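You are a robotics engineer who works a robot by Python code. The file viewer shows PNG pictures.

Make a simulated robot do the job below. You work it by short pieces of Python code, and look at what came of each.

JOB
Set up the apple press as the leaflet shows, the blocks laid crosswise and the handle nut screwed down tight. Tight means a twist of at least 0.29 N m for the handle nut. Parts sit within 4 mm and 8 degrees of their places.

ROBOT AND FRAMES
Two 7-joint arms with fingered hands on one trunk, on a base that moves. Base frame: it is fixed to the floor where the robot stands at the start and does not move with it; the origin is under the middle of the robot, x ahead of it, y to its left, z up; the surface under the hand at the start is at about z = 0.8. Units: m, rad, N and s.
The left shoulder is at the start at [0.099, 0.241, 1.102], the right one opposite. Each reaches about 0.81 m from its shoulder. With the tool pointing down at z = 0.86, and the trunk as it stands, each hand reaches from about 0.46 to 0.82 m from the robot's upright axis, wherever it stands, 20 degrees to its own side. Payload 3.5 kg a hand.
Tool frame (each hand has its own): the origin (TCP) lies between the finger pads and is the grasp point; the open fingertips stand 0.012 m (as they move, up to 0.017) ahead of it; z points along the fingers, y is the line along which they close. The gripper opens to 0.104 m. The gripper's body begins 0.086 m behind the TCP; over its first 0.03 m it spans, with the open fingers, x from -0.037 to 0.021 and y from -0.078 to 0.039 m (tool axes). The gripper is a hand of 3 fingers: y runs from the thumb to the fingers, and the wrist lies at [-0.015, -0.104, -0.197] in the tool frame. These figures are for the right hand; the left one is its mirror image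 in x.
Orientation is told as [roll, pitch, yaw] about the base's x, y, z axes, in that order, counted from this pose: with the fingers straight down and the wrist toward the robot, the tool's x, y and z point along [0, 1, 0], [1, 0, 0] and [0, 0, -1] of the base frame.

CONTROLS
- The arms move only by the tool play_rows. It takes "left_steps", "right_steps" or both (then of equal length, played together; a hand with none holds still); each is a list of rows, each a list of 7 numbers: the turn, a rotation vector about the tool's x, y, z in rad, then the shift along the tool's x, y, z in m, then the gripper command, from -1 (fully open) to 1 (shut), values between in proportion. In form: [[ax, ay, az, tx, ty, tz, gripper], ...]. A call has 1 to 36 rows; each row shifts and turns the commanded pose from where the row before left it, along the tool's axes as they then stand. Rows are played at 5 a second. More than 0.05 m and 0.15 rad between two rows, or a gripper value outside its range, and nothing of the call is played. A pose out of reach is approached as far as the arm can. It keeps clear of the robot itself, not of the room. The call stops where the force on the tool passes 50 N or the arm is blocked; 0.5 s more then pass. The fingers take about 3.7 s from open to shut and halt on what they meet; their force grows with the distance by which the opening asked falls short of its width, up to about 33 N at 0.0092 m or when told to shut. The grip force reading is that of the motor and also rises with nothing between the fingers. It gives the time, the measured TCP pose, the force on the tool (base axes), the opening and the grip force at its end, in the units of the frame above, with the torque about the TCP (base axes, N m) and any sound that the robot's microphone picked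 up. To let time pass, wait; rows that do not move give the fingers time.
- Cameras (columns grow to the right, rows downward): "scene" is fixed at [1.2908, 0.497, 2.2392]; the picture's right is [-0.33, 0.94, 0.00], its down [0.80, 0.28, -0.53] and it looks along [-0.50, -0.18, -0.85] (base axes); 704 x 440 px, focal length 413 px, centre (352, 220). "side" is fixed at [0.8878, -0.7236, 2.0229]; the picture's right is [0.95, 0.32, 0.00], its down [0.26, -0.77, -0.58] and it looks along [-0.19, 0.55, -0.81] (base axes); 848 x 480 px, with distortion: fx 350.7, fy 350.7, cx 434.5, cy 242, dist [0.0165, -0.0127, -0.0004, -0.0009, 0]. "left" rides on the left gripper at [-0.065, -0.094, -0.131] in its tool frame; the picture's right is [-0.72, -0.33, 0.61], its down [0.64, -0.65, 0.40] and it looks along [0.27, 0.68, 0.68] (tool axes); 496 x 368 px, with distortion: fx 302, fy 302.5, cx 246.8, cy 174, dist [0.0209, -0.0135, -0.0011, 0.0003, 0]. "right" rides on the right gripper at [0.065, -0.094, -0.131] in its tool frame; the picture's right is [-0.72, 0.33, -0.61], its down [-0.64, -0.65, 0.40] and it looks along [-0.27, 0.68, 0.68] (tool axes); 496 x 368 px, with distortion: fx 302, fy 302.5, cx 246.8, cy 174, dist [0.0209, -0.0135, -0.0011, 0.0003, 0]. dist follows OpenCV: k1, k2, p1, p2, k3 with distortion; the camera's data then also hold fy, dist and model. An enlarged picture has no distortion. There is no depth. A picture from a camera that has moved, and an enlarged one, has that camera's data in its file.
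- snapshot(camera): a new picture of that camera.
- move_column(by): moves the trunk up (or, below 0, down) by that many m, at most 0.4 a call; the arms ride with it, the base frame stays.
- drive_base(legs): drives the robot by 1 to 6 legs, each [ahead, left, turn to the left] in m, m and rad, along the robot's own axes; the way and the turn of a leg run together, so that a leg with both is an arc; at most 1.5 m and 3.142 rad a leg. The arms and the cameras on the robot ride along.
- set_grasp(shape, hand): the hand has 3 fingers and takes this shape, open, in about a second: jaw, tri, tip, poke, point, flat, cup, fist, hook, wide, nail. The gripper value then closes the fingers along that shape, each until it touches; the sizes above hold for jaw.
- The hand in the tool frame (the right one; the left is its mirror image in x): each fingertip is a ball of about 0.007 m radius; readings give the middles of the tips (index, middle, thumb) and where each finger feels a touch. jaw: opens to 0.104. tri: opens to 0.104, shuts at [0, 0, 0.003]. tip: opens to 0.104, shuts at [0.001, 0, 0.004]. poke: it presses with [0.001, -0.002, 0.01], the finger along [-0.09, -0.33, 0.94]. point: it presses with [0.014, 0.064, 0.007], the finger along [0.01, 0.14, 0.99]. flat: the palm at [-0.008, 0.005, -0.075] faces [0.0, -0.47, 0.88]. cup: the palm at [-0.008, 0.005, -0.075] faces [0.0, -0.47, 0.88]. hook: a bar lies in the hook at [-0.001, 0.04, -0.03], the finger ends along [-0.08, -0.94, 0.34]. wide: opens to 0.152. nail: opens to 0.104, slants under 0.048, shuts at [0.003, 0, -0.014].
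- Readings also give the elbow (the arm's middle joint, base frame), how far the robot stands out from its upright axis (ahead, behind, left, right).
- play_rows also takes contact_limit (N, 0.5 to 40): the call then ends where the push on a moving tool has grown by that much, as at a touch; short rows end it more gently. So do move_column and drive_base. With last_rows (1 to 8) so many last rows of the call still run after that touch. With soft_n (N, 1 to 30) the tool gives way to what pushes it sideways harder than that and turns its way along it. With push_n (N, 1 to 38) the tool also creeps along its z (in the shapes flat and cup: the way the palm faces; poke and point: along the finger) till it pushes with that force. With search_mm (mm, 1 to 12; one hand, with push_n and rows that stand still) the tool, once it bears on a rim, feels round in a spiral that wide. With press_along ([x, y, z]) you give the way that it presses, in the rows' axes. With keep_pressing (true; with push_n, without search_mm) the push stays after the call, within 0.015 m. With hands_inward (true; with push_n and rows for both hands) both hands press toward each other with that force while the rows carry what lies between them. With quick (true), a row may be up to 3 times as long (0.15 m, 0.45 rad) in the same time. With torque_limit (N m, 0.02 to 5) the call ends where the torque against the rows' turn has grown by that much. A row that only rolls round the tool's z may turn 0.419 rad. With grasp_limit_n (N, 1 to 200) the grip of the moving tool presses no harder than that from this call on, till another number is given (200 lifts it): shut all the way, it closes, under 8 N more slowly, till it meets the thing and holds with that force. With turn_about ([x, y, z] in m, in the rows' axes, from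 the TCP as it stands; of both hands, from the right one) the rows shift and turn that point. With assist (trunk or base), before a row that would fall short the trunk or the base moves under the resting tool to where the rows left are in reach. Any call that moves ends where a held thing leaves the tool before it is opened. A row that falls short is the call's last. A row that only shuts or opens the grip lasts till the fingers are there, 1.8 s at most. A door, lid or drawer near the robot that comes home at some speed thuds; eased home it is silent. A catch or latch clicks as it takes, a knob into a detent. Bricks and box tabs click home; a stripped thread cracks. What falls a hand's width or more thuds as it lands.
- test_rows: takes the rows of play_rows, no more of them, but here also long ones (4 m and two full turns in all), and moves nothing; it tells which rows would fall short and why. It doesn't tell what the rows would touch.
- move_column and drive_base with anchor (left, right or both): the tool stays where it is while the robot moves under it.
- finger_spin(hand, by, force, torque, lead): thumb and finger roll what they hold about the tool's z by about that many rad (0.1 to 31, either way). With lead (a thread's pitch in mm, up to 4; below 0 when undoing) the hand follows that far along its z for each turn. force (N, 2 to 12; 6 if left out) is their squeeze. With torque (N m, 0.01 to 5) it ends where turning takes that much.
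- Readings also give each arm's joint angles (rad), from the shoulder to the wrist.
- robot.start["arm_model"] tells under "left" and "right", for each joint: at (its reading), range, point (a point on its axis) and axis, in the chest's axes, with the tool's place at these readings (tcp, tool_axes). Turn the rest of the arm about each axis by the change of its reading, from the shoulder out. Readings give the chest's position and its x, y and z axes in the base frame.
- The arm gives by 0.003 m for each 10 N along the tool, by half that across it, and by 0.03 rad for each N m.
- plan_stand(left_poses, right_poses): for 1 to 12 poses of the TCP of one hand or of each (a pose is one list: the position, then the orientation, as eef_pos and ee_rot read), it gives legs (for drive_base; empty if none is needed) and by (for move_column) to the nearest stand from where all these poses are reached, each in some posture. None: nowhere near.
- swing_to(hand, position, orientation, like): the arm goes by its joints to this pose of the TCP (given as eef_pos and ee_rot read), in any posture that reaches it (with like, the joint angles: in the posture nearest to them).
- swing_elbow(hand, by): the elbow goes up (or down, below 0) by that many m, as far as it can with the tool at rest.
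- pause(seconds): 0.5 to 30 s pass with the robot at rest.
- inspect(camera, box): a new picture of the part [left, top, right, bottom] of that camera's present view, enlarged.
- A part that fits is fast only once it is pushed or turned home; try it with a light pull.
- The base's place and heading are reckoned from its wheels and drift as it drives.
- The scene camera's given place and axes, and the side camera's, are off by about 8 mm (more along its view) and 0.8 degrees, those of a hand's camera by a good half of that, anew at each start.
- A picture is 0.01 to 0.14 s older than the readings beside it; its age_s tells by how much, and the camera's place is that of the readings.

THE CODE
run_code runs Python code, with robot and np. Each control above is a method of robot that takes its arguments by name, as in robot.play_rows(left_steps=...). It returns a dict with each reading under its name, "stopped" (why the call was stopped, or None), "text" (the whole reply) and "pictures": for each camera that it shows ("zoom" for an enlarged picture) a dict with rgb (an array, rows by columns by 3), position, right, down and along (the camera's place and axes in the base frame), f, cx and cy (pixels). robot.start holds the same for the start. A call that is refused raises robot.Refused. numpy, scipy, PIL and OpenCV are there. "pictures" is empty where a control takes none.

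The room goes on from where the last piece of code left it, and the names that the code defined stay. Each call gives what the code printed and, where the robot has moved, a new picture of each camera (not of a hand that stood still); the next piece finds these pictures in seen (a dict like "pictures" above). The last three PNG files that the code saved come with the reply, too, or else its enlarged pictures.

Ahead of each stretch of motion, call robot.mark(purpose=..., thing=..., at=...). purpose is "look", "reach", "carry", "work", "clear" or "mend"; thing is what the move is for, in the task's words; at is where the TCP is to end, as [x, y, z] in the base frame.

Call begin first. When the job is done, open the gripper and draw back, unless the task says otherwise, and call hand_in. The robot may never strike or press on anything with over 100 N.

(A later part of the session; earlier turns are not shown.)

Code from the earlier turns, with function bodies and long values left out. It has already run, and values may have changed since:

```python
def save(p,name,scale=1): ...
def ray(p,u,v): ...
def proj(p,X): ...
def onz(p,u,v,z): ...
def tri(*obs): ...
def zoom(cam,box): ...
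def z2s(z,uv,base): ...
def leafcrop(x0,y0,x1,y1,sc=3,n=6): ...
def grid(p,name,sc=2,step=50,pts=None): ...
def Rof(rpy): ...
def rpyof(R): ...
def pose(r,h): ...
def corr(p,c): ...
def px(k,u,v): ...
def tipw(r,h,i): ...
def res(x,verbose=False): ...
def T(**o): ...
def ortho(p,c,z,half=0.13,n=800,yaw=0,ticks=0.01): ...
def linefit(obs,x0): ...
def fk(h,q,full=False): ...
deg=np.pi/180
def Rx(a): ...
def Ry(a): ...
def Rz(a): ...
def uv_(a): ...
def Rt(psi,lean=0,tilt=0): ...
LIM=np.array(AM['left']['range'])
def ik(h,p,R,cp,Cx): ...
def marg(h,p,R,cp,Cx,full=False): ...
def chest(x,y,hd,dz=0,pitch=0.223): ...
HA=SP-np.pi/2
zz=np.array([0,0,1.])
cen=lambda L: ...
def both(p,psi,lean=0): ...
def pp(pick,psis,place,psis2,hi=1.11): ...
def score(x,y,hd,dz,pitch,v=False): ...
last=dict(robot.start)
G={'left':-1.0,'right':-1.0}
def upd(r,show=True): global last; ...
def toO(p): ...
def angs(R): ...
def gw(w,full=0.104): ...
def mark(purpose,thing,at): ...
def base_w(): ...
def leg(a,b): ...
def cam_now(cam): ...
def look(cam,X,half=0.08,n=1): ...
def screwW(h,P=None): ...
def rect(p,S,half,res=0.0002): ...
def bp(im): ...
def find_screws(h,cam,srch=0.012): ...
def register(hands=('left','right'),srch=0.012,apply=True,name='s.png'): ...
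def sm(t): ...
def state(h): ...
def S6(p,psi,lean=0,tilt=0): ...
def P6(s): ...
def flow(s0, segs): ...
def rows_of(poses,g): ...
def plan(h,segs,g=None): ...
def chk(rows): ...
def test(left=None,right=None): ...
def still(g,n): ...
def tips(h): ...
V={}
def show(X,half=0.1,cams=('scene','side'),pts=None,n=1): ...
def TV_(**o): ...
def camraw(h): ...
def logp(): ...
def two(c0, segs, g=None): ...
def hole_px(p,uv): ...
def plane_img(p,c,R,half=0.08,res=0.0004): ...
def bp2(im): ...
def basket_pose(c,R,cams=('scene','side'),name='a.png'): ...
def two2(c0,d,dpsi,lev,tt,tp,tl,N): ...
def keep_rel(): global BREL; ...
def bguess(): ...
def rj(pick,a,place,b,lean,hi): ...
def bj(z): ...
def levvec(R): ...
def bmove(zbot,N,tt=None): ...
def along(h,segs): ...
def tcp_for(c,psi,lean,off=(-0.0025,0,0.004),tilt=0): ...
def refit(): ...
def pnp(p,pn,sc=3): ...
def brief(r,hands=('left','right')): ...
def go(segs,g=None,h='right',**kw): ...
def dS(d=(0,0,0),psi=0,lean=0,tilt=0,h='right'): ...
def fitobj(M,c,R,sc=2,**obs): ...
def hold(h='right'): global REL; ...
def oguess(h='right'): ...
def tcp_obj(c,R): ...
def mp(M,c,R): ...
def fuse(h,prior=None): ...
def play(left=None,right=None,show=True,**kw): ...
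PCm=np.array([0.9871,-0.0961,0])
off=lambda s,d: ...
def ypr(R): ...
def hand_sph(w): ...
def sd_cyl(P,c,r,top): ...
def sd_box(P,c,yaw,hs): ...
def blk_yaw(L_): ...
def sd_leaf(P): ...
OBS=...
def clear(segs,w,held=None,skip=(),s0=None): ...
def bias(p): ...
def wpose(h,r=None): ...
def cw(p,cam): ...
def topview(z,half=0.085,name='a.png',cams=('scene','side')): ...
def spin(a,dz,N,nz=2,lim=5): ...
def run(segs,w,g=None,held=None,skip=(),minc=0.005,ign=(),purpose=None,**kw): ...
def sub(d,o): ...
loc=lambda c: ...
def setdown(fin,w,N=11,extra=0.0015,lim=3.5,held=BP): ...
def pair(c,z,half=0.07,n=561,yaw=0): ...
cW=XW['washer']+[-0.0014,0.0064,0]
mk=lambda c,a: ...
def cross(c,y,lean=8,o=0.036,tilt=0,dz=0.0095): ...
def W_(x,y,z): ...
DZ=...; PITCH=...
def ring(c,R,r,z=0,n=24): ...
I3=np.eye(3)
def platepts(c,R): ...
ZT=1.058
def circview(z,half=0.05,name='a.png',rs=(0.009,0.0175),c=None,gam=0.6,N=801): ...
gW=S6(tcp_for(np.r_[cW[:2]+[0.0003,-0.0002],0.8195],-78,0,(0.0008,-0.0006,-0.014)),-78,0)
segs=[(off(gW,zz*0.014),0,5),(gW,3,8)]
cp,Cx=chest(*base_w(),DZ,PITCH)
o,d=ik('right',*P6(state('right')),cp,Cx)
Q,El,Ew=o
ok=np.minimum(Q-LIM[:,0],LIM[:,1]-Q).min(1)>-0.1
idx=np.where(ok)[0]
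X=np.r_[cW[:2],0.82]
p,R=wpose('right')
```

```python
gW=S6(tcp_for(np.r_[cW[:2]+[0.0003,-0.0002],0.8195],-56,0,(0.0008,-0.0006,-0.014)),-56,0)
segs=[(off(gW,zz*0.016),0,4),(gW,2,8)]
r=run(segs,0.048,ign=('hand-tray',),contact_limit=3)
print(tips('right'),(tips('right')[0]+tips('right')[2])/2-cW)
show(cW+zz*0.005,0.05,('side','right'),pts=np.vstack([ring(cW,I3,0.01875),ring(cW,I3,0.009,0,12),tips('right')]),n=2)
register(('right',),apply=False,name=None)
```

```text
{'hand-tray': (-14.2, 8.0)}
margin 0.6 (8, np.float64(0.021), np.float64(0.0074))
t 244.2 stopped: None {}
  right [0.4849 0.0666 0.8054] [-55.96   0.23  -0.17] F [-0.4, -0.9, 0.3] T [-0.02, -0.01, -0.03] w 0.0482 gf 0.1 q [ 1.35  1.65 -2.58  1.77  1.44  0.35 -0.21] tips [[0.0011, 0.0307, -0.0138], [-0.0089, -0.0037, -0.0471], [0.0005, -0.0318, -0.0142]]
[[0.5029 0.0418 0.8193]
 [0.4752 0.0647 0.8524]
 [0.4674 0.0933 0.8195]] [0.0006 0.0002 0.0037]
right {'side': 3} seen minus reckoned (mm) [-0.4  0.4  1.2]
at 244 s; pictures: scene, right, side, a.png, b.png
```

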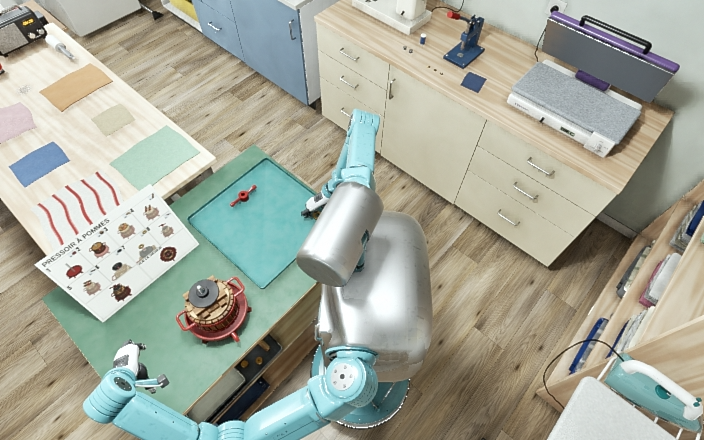

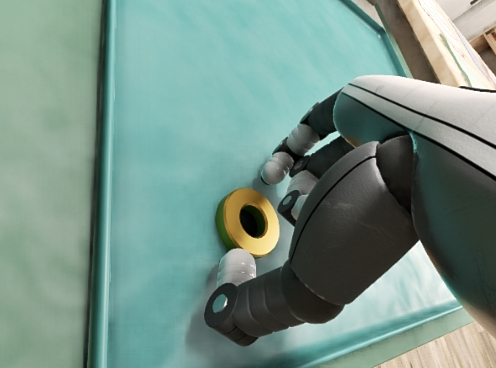

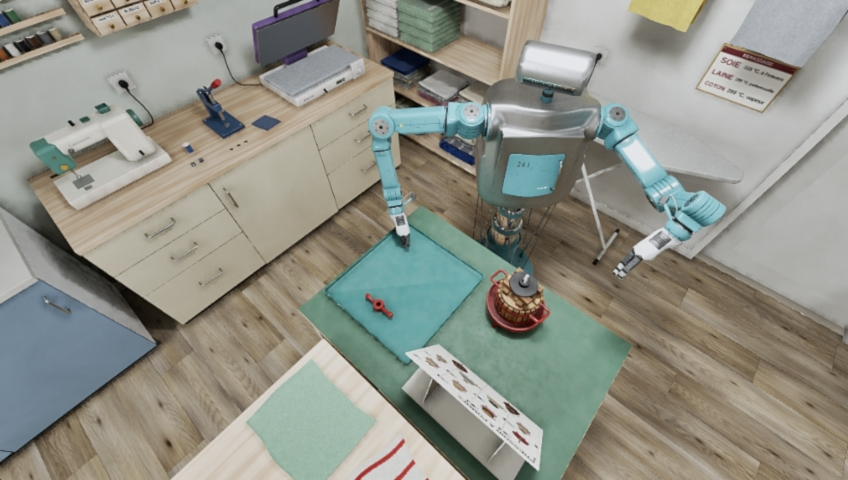

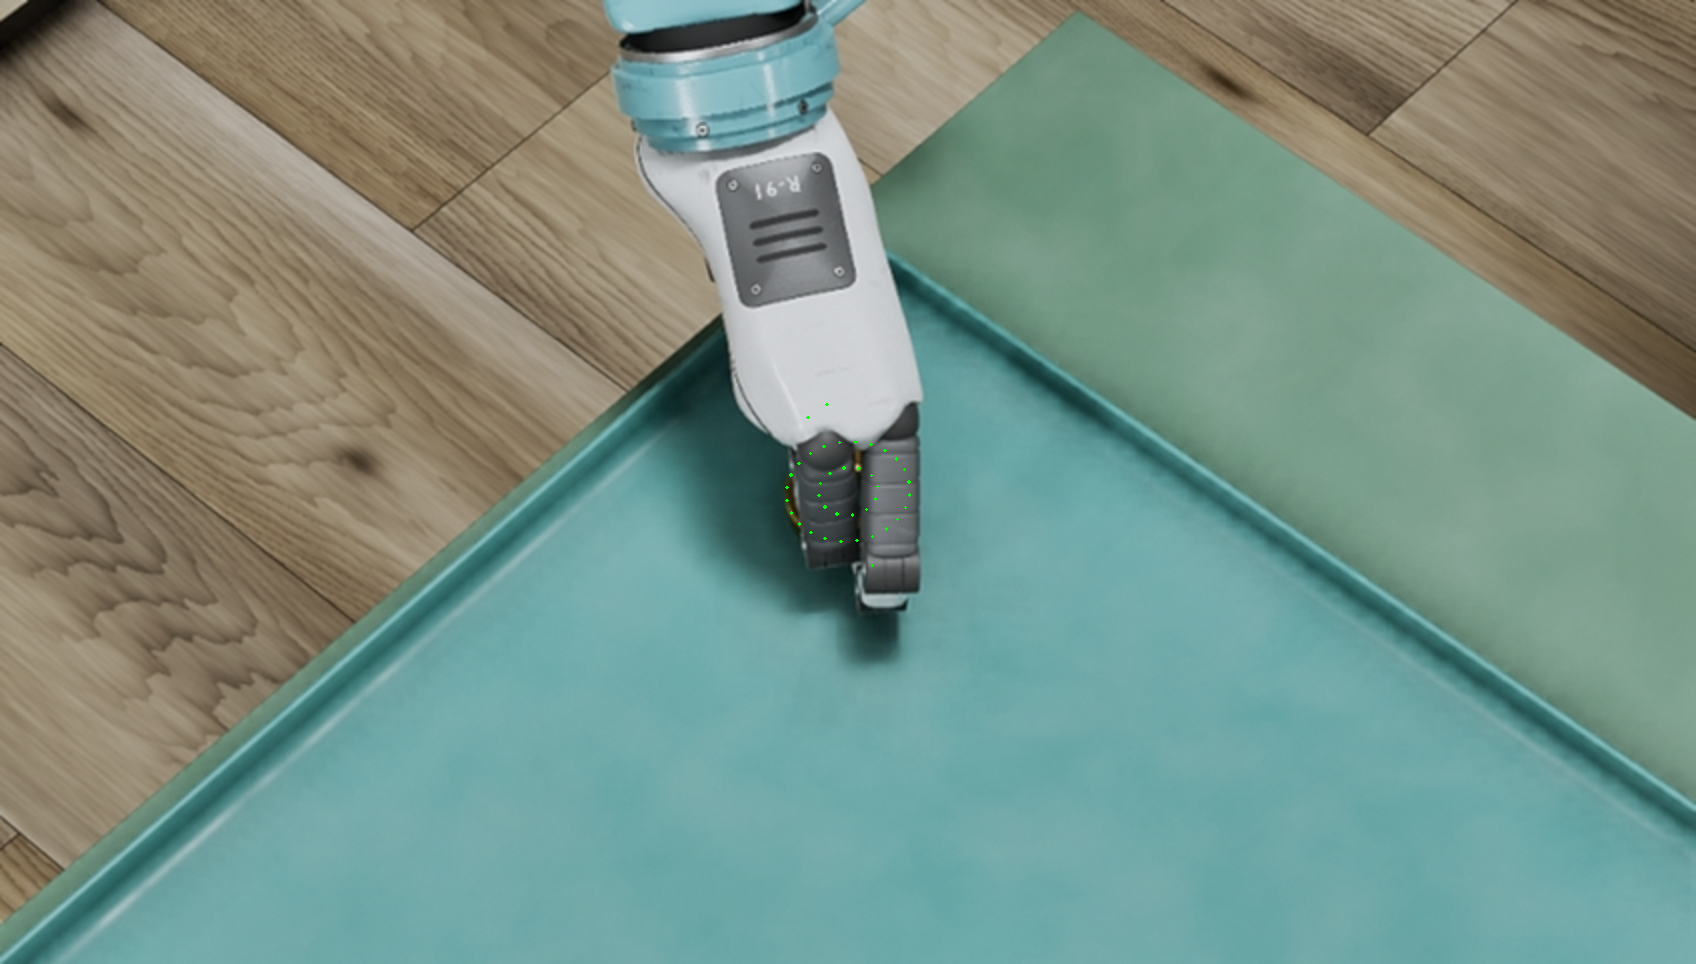

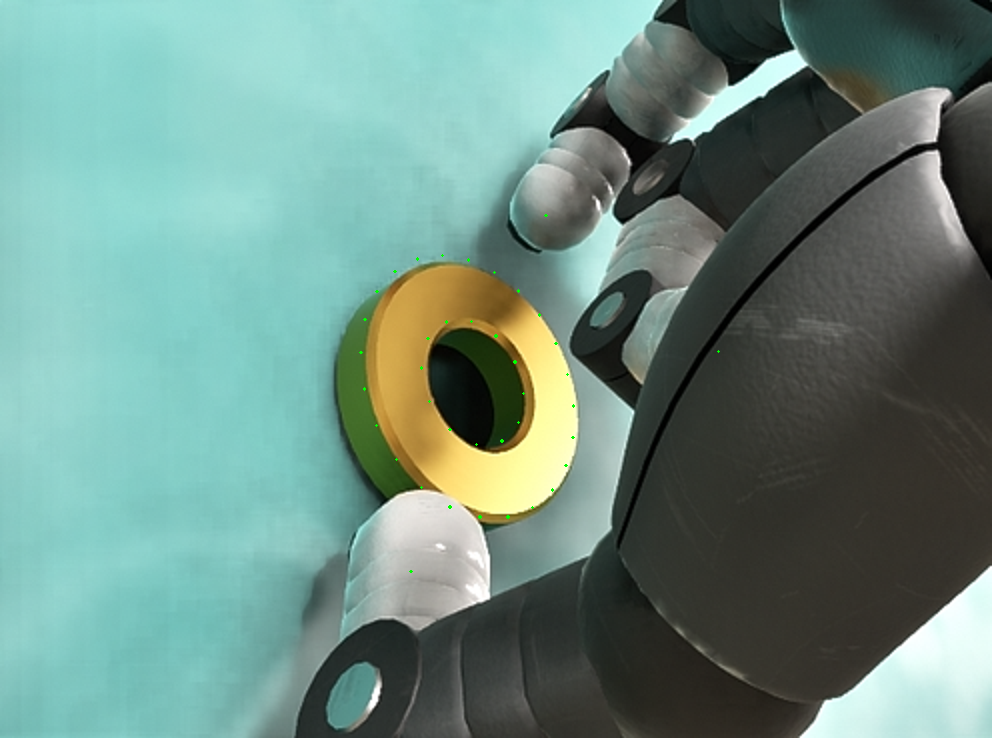

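```python
r=play(right=still(G['right'],5),push_n=3)
if r['right_contact_force'][2]<1.5: r=play(right=still(G['right'],3),push_n=3)
r=play(right=still(1,3),push_n=3,grasp_limit_n=5)
print(tips('right'),(tips('right')[0]+tips('right')[2])/2-cW)
show(cW+zz*0.005,0.05,('right',),pts=np.vstack([ring(cW,I3,0.01875),ring(cW,I3,0.009,0,12),tips('right')]),n=2)
```

```text
t 245.6 stopped: None {'left_mean force': [0.11, 0.22, 0.33], 'right_mean force': [0.1, -0.12, -0.01]}
  right [0.4856 0.0665 0.8018] [-55.96   0.23  -0.17] F [0.8, 0.1, 1.0] T [-0.01, 0.03, -0.04] w 0.0482 gf 0.0 q [ 1.32  1.62 -2.58  1.75  1.47  0.38 -0.22] tips [[0.0011, 0.0307, -0.0138], [-0.0089, -0.0037, -0.0471], [0.0005, -0.0318, -0.0142]]
t 246.5 stopped: None {'left_mean force': [-0.09, 0.14, -0.11], 'right_mean force': [-0.32, -0.03, 0.52], 'right_touch': [None, None, [-0.0026, -0.0264, -0.0061]]}
  right [0.4846 0.0665 0.799 ] [-56.25   0.23  -0.17] F [0.2, 0.5, 3.1] T [0.05, 0.02, 0.01] w 0.0482 gf 0.1 q [ 1.31  1.61 -2.58  1.74  1.48  0.39 -0.22] tips [[0.0011, 0.0307, -0.0138], [-0.0089, -0.0037, -0.0471], [0.0001, -0.031, -0.0145]]
t 248.5 stopped: None {'left_mean force': [-0.31, -0.02, -0.12], 'right_mean force': [-0.97, 0.54, 3.89], 'right_touch': [[0.0006, 0.0189, -0.0087], None, [-0.0008, -0.0184, -0.0115]]}
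  right [0.4848 0.0669 0.7984] [-56.14   0.29  -0.17] F [-1.3, 0.2, 3.5] T [-0.03, -0.06, -0.03] w 0.0329 gf 4.8 q [ 1.3   1.61 -2.58  1.74  1.48  0.4  -0.22] tips [[0.0023, 0.0238, -0.0138], [-0.0098, -0.0029, -0.0557], [0.0013, -0.0249, -0.0148]]
[[0.4999 0.0484 0.8123]
 [0.4747 0.0639 0.8541]
 [0.4719 0.0883 0.8132]] [ 0.0014  0.0011 -0.0029]
at 249 s; pictures: scene, right, side, a.png
```

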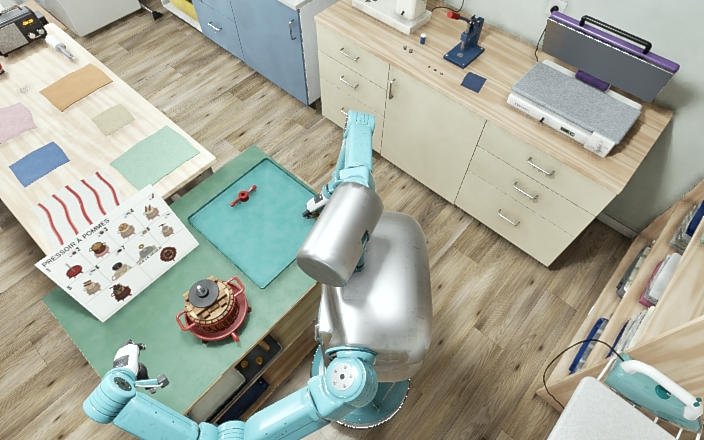

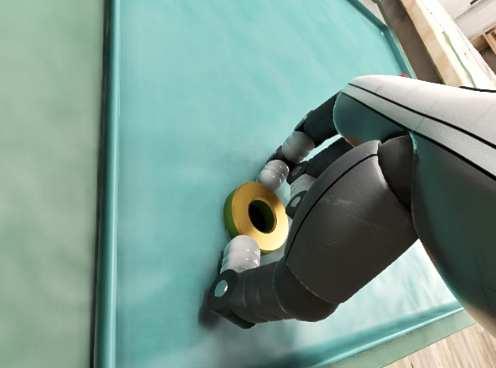

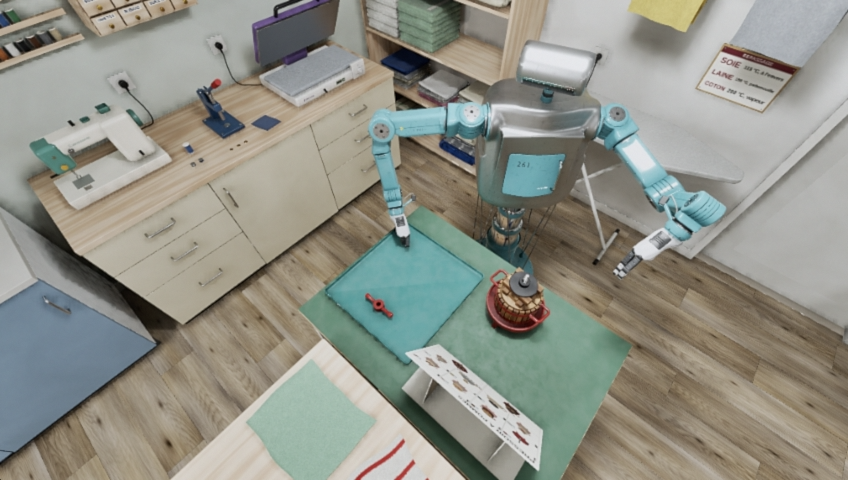

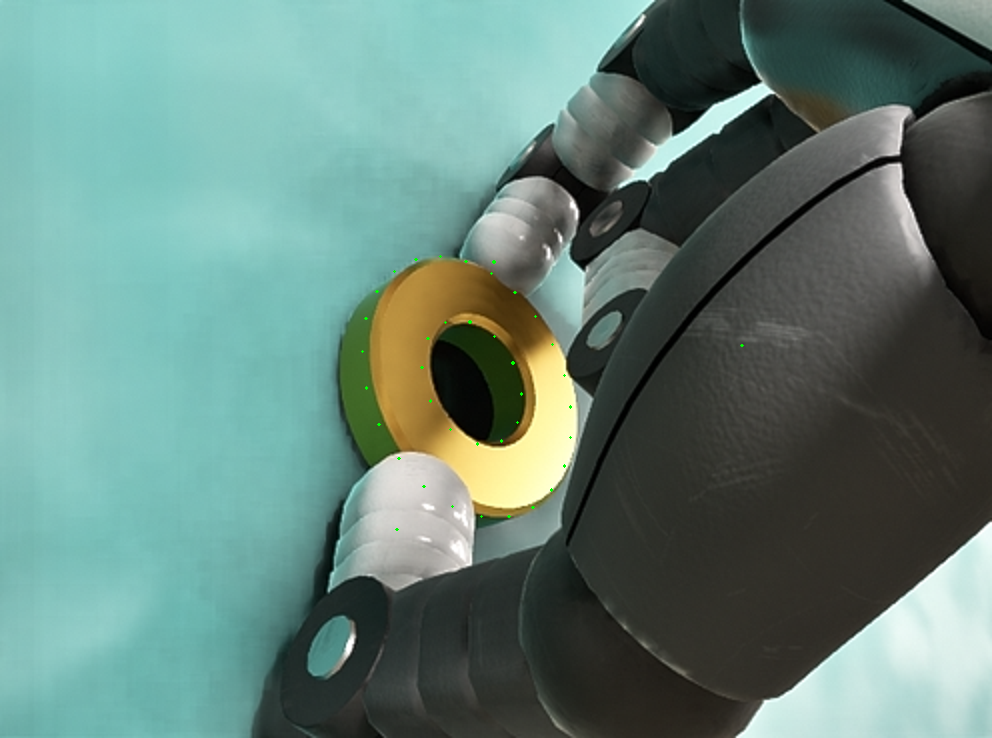

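```python
oc=cW.copy();oc[2]-=0.002;oR=I3.copy();hold();print(REL)
mark('carry','washer',PCm+zz*1.035)
r=play(right=[[0,0,0,0,0,-0.008,1]]*3)
c,R=oguess()
show(c,0.05,('right',),pts=np.vstack([ring(c,R,0.01875),ring(c,R,0.009,0,12),tips('right')]),n=2)
WP=np.vstack([ring(np.zeros(3),I3,r_,-0.008,16) for r_ in(0.0,0.01,0.019)])
hov=tcp_obj(PCm+zz*(ZT+0.008+0.016),Rz(26*deg));print(hov[:3],hov[3:]/deg)
s=state('right')
m=hov.copy();m[:3]=[0.68,-0.08,1.02];m[3]=-48*deg
h2=off(hov,zz*0.02)
segs=[(off(s,zz*0.02),0,4),(m,0,16),(h2,8,26),(hov,23,28)]
print(along('right',segs),robot.test_rows(right_steps=plan('right',segs))['text'])
```

```text
(array([ 0.0001, -0.0004, -0.0153]), array([[ 0.8303,  0.5572,  0.005 ],
       [ 0.5572, -0.8304,  0.003 ],
       [ 0.0058,  0.0003, -1.    ]]))
t 249.5 stopped: None {'right_touch': [[0.0005, 0.018, -0.0118], None, [-0.0012, -0.019, -0.0103]]}
  right [0.4852 0.067  0.8224] [-56.14   0.29  -0.11] F [-0.6, 0.1, -1.7] T [0.02, 0.03, -0.04] w 0.0321 gf 4.8 q [ 1.22  1.72 -2.4   1.82  1.4   0.28 -0.2 ] tips [[0.0022, 0.0234, -0.0129], [-0.0098, -0.0029, -0.0557], [0.0013, -0.0249, -0.0148]]
[ 0.9875 -0.0963  1.0667] [-30.1357   0.2865  -0.1719]
[0.63, 0.63, 0.61, 0.56, 0.5, 0.46, 0.41, 0.37, 0.34, 0.32, 0.3, 0.28, 0.29, 0.3, 0.33, 0.36, 0.39, 0.42, 0.46, 0.5, 0.55, 0.6, 0.65, 0.7, 0.73, 0.76, 0.77, 0.77, 0.77] right hand would fall short: row 16, 17, 18, 19, 20, 21, 22, 23, 24 (row 16: joint 2, 5 at its end (1 is at the shoulder); short by 0.03 m and 0.017 rad; another posture of the arm reaches the last pose; with assist the robot looks for a place from which the rows are in reach)
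right fingertips at the last pose, as now bent (base frame): [[1.0, -0.113, 1.076], [0.972, -0.109, 1.119], [0.958, -0.089, 1.078]]
at 250 s; pictures: scene, right, side, a.png
```

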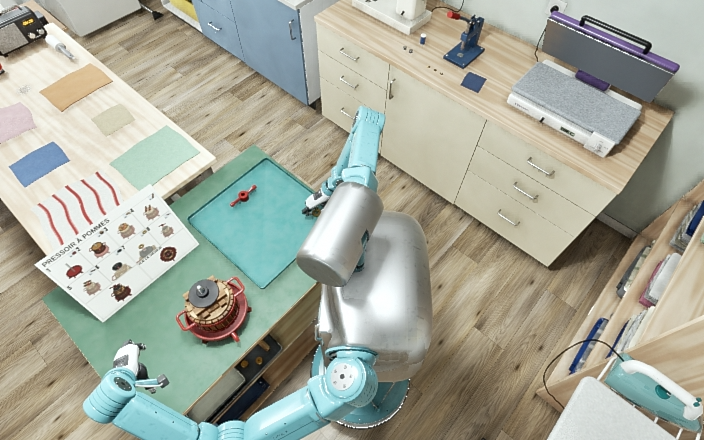

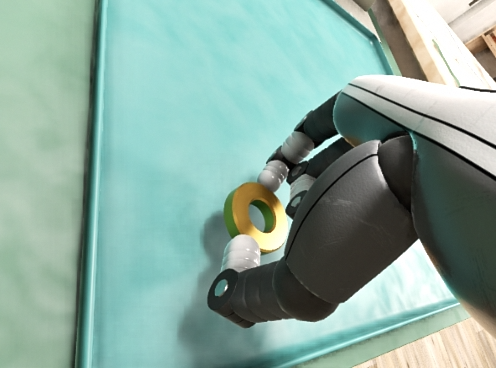

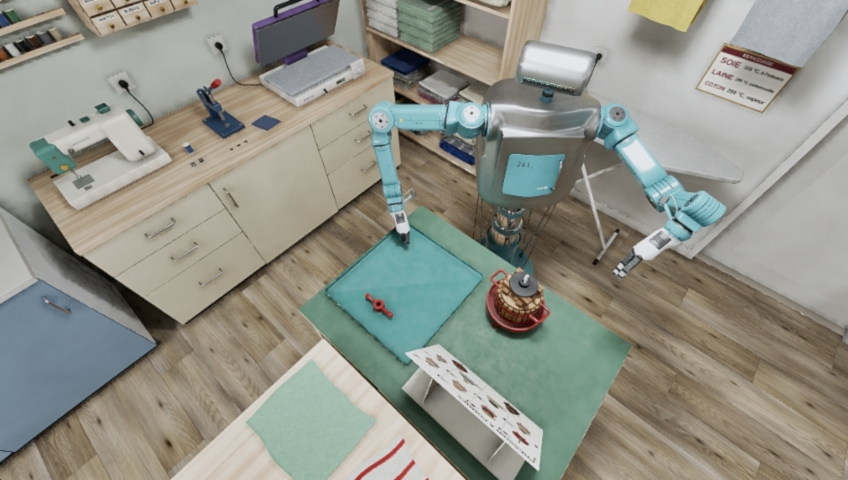

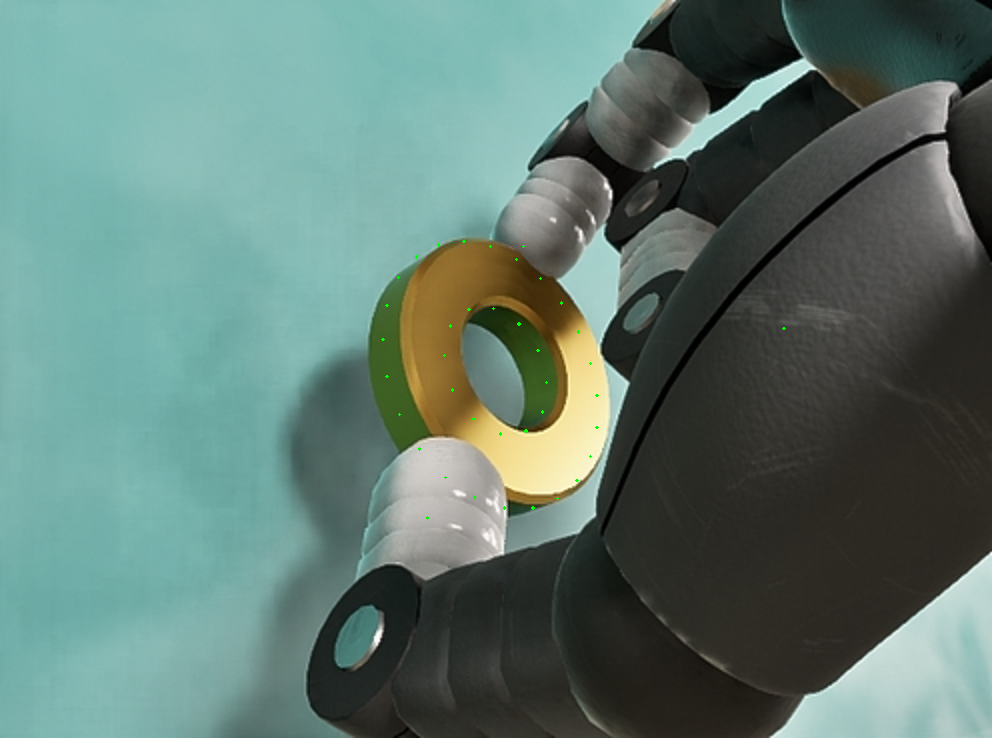

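```python
s=state('right')
def cand(dz,ps1,mxy,mz,psm,k=4):
    u=off(s,zz*dz);u[3]=ps1*deg
    m=hov.copy();m[:3]=[*mxy,mz];m[3]=psm*deg
    return [(u,0,7),(m,k,k+14),(h2,k+7,k+24),(hov,k+21,k+26)]
for a_ in[(0.05,-60,(0.60,-0.045),1.0,-52),(0.05,-56,(0.60,-0.045),1.0,-52),(0.08,-60,(0.60,-0.045),1.0,-52),(0.05,-65,(0.60,-0.045),1.0,-60),(0.05,-70,(0.62,-0.06),1.0,-65),(0.05,-56,(0.55,-0.1),1.0,-52),(0.03,-56,(0.55,-0.1),0.98,-52,0),(0.03,-56,(0.58,-0.1),0.98,-60,0),(0.03,-56,(0.62,-0.1),1.0,-65,0),(0.03,-50,(0.55,-0.1),1.0,-45,0)]:
    print(a_,robot.test_rows(right_steps=plan('right',cand(*a_)))['text'].split('\n')[0][:150])
```

```text
(0.05, -60, (0.6, -0.045), 1.0, -52) right hand would fall short: row 20, 21, 22, 23, 24, 25, 26 (row 20: joint 2, 5 at its end (1 is at the shoulder); short by 0.036 m and 0.035 rad; ano
(0.05, -56, (0.6, -0.045), 1.0, -52) every row is in reach
(0.08, -60, (0.6, -0.045), 1.0, -52) every row is in reach
(0.05, -65, (0.6, -0.045), 1.0, -60) right hand would fall short: row 19, 20, 21, 22, 23, 24, 25, 26 (row 19: joint 2, 5 at its end (1 is at the shoulder); short by 0.025 m and 0.035 rad;
(0.05, -70, (0.62, -0.06), 1.0, -65) right hand would fall short: row 18, 19, 20, 21, 22, 23, 24, 25, 27 (row 18: joint 2, 5 at its end (1 is at the shoulder); short by 0.023 m and 0.035 
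(0.05, -56, (0.55, -0.1), 1.0, -52) right hand would fall short: row 26, 27, 28 (row 26: joint 1, 2 at its end (1 is at the shoulder); short by 0.005 m and 0.0 rad; another posture of th
(0.03, -56, (0.55, -0.1), 0.98, -52, 0) right hand would fall short: row 22, 23, 24 (row 22: joint 1, 2 at its end (1 is at the shoulder); short by 0.006 m and 0.0 rad; another posture of th
(0.03, -56, (0.58, -0.1), 0.98, -60, 0) right hand would fall short: row 16, 17, 18, 19, 20, 21, 22 (row 16: joint 2, 5 at its end (1 is at the shoulder); short by 0.034 m and 0.035 rad; ano
(0.03, -56, (0.62, -0.1), 1.0, -65, 0) right hand would fall short: row 14, 15, 16, 17, 18, 19, 20, 21, 23 (row 14: joint 2, 5 at its end (1 is at the shoulder); short by 0.013 m and 0.017 
(0.03, -50, (0.55, -0.1), 1.0, -45, 0) right hand would fall short: row 22, 23, 24 (row 22: joint 1, 2 at its end (1 is at the shoulder); short by 0.005 m and 0.0 rad; another posture of th
at 250 s; pictures: scene, side
```

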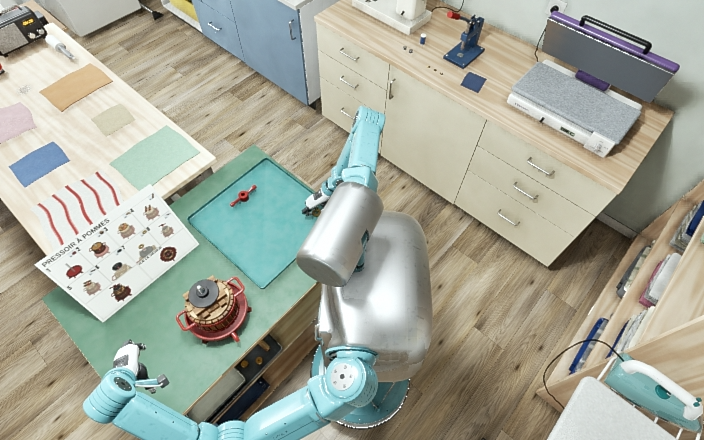

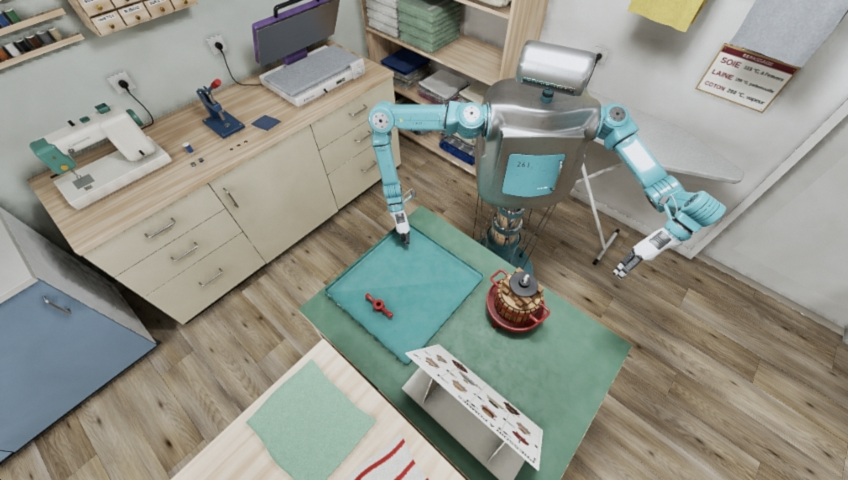

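```python
res=[]
for a_ in[(0.09,-56,(0.60,-0.04),1.01,-52),(0.09,-53,(0.60,-0.04),1.01,-52),(0.09,-60,(0.60,-0.04),1.01,-52),(0.07,-56,(0.60,-0.04),1.01,-52),(0.11,-56,(0.60,-0.04),1.01,-52),(0.09,-56,(0.63,-0.04),1.01,-52),(0.09,-56,(0.60,-0.07),1.01,-52)]:
    t=robot.test_rows(right_steps=plan('right',cand(*a_)))['text'].split('\n')[0][:150];res.append('every' in t);print(a_,t)
if all(res):
    r=run(cand(0.09,-56,(0.60,-0.04),1.01,-52),0.033,held=WP,minc=0.012,ign=('hand-tray','obj-tray','hand-spindle'))
    c,R=oguess();print(loc(c));circview(c[2],rs=(0.009,0.01875))
    V['right']=look('right',c,0.05,2);grid(V['right'],'b.png',2,pts=np.vstack([ring(c,R,0.01875),ring(c,R,0.009,0,12),tips('right'),[PCm+zz*ZT]]))
    V['left']=look('left',c,0.05,2);grid(V['left'],'c.png',2,pts=np.vstack([ring(c,R,0.01875),ring(c,R,0.009,0,12),tips('right'),[PCm+zz*ZT]]))
```

```text
(0.09, -56, (0.6, -0.04), 1.01, -52) every row is in reach
(0.09, -53, (0.6, -0.04), 1.01, -52) every row is in reach
(0.09, -60, (0.6, -0.04), 1.01, -52) every row is in reach
(0.07, -56, (0.6, -0.04), 1.01, -52) every row is in reach
(0.11, -56, (0.6, -0.04), 1.01, -52) every row is in reach
(0.09, -56, (0.63, -0.04), 1.01, -52) every row is in reach
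(0.09, -56, (0.6, -0.07), 1.01, -52) every row is in reach
{'hand-spindle': (8.6, 30.0), 'obj-spindle': (16.0, 30.0), 'hand-tray': (2.7, 0.0), 'obj-tray': (20.9, 0.0)}
margin 0.22 (30, np.float64(0.034), np.float64(0.0372))
t 255.8 stopped: None {'right_touch': [[0.0002, 0.0176, -0.0117], None, [-0.0012, -0.0184, -0.0112]]}
  right [ 0.9846 -0.0928  1.0646] [-30.24   0.17  -0.34] F [-0.5, -1.0, 0.0] T [0.0, -0.03, -0.01] w 0.0321 gf 4.7 q [ 1.21  0.52 -1.09  1.76  1.   -1.26  0.38] tips [[0.0022, 0.0234, -0.0129], [-0.0098, -0.0029, -0.0557], [0.0013, -0.0249, -0.0148]]
[-0.0043  0.0017  1.0798]
at 256 s; pictures: scene, right, side, a.png, b.png, c.png
```

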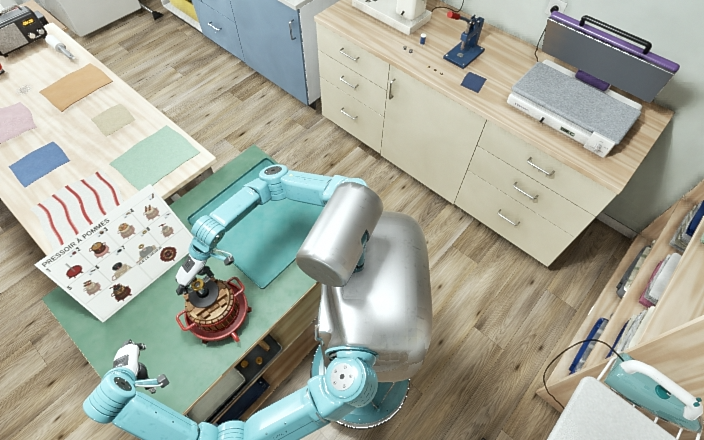

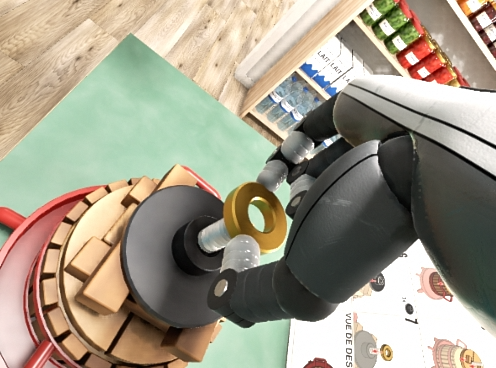

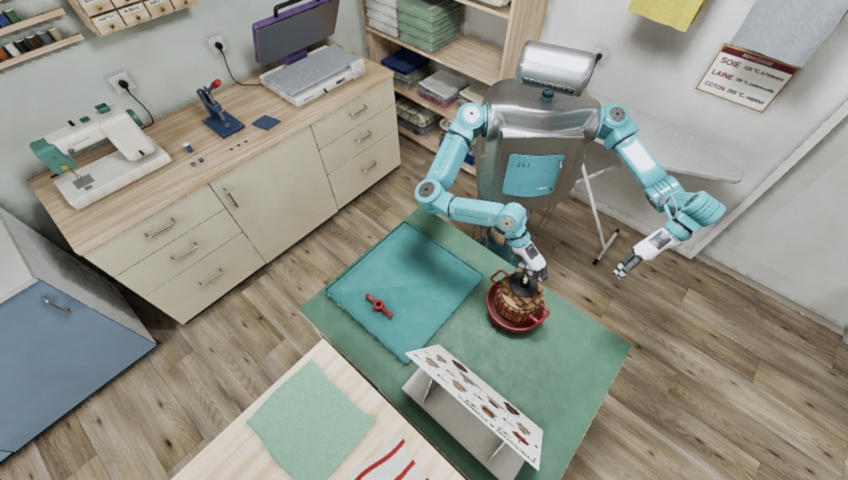

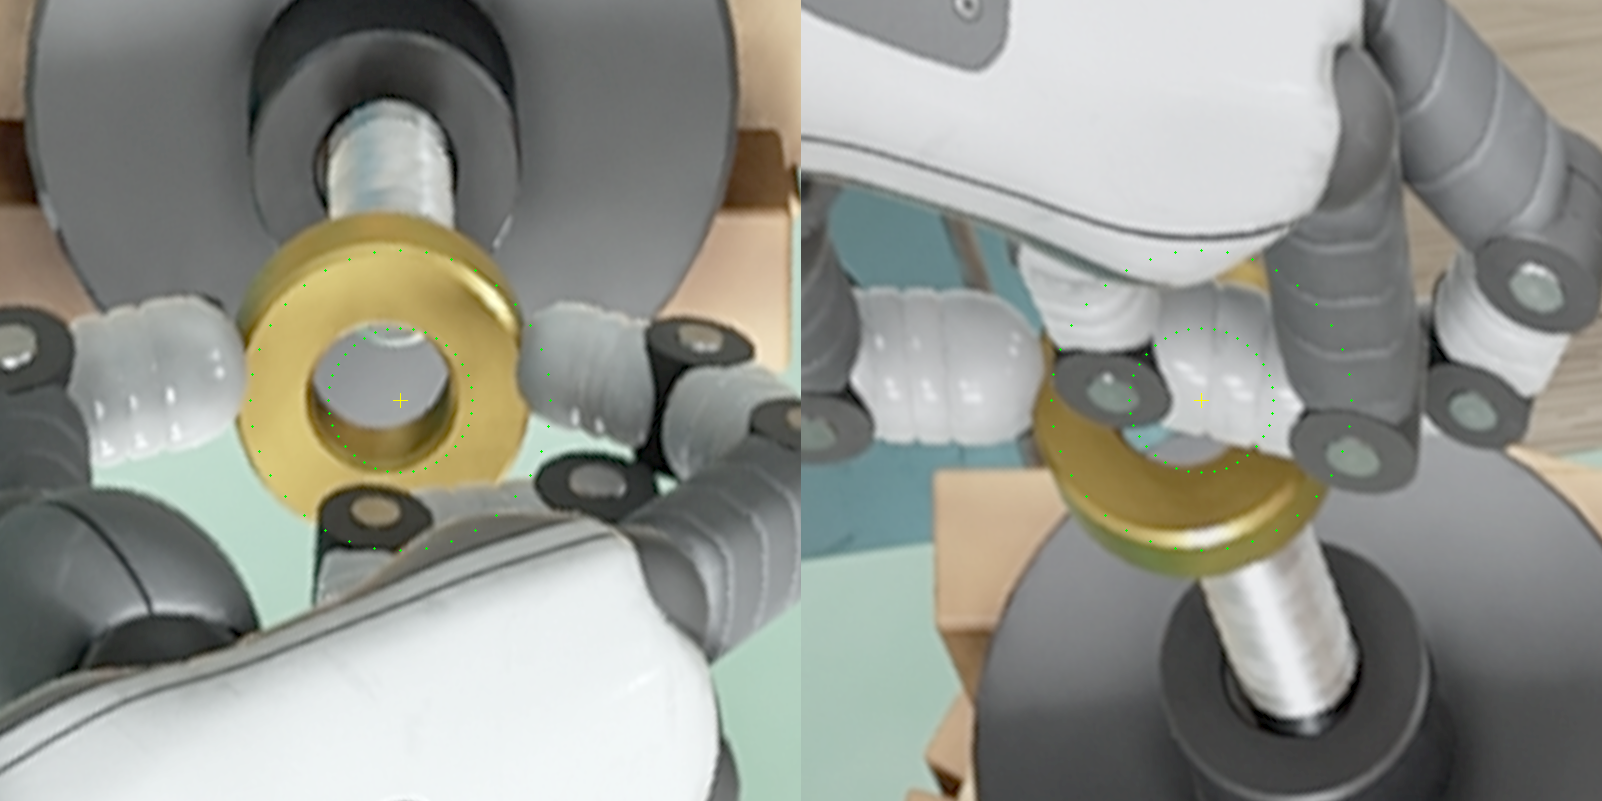

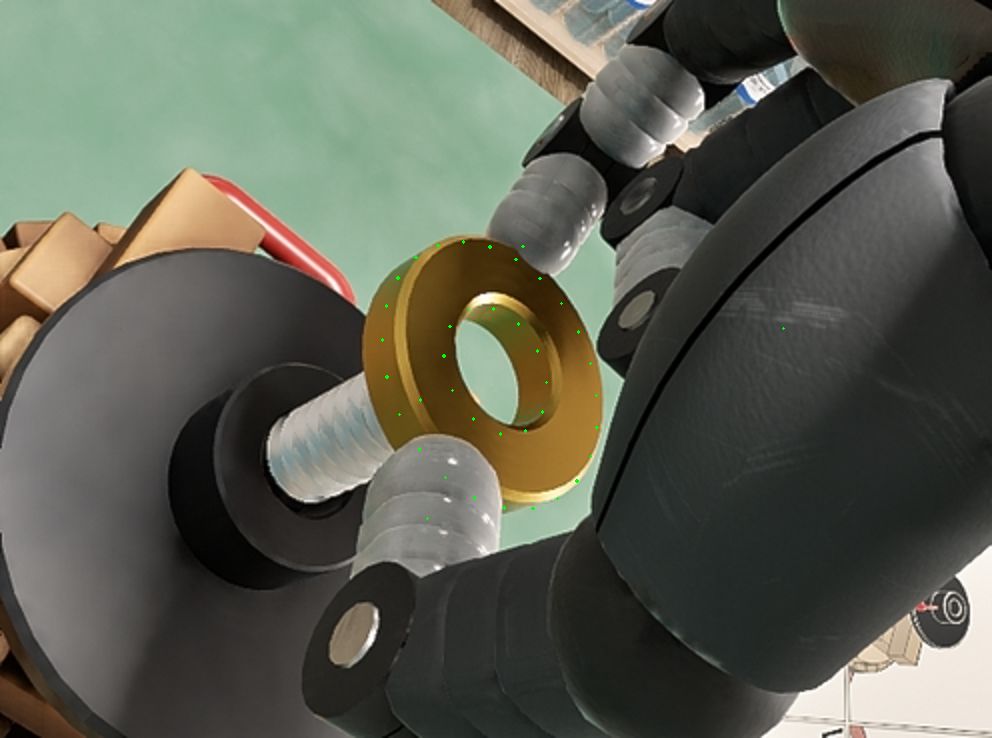

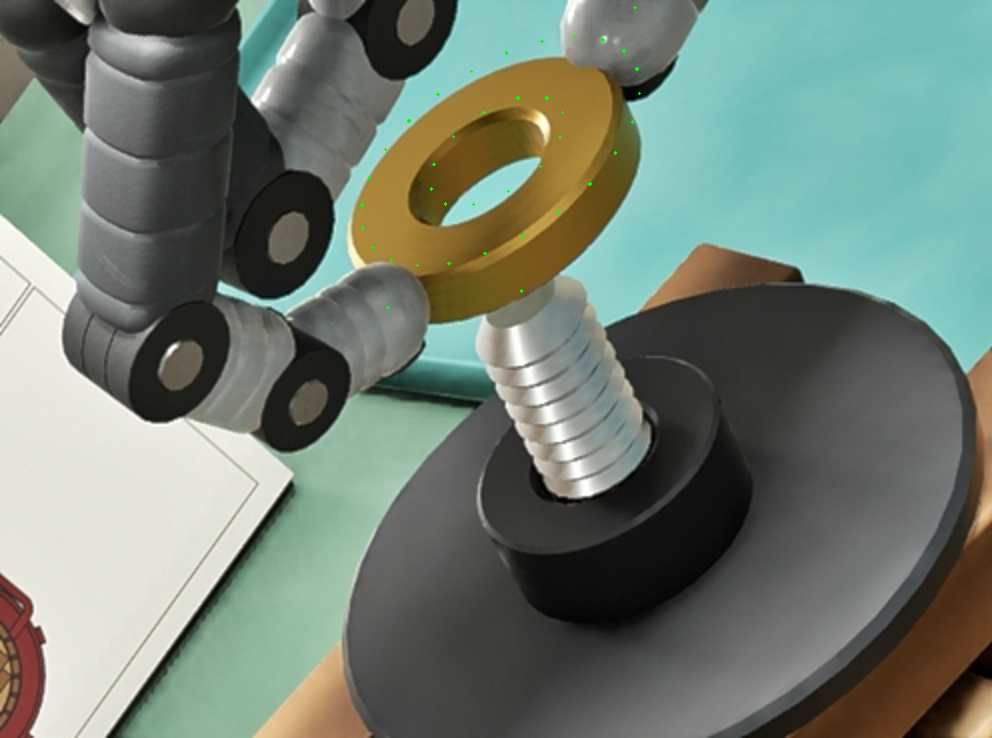

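```python
s=state('right');d=Rz(HA)@np.array([0.002,-0.0004,0])
segs=[(off(s,d-zz*0.003),0,3),(off(s,d-zz*(1.0793-1.0465)),1,11)]
r=go(segs,contact_limit=3)
circview(1.0465,rs=(0.009,0.01875))
V['left']=look('left',PCm+zz*1.045,0.05,2);grid(V['left'],'c.png',2)
```

```text
t 258.2 stopped: None {'right_touch': [[0.0, 0.0181, -0.0109], None, [-0.0018, -0.019, -0.0116]]}
  right [ 0.9863 -0.0946  1.0316] [-30.01   0.23  -0.34] F [0.6, 0.2, -0.2] T [0.02, -0.02, 0.01] w 0.0321 gf 4.6 q [ 1.15  0.52 -1.12  1.73  0.95 -1.2   0.36] tips [[0.0022, 0.0234, -0.0129], [-0.0098, -0.0029, -0.0557], [0.0013, -0.0249, -0.0148]]
at 258 s; pictures: scene, right, side, a.png, c.png
```

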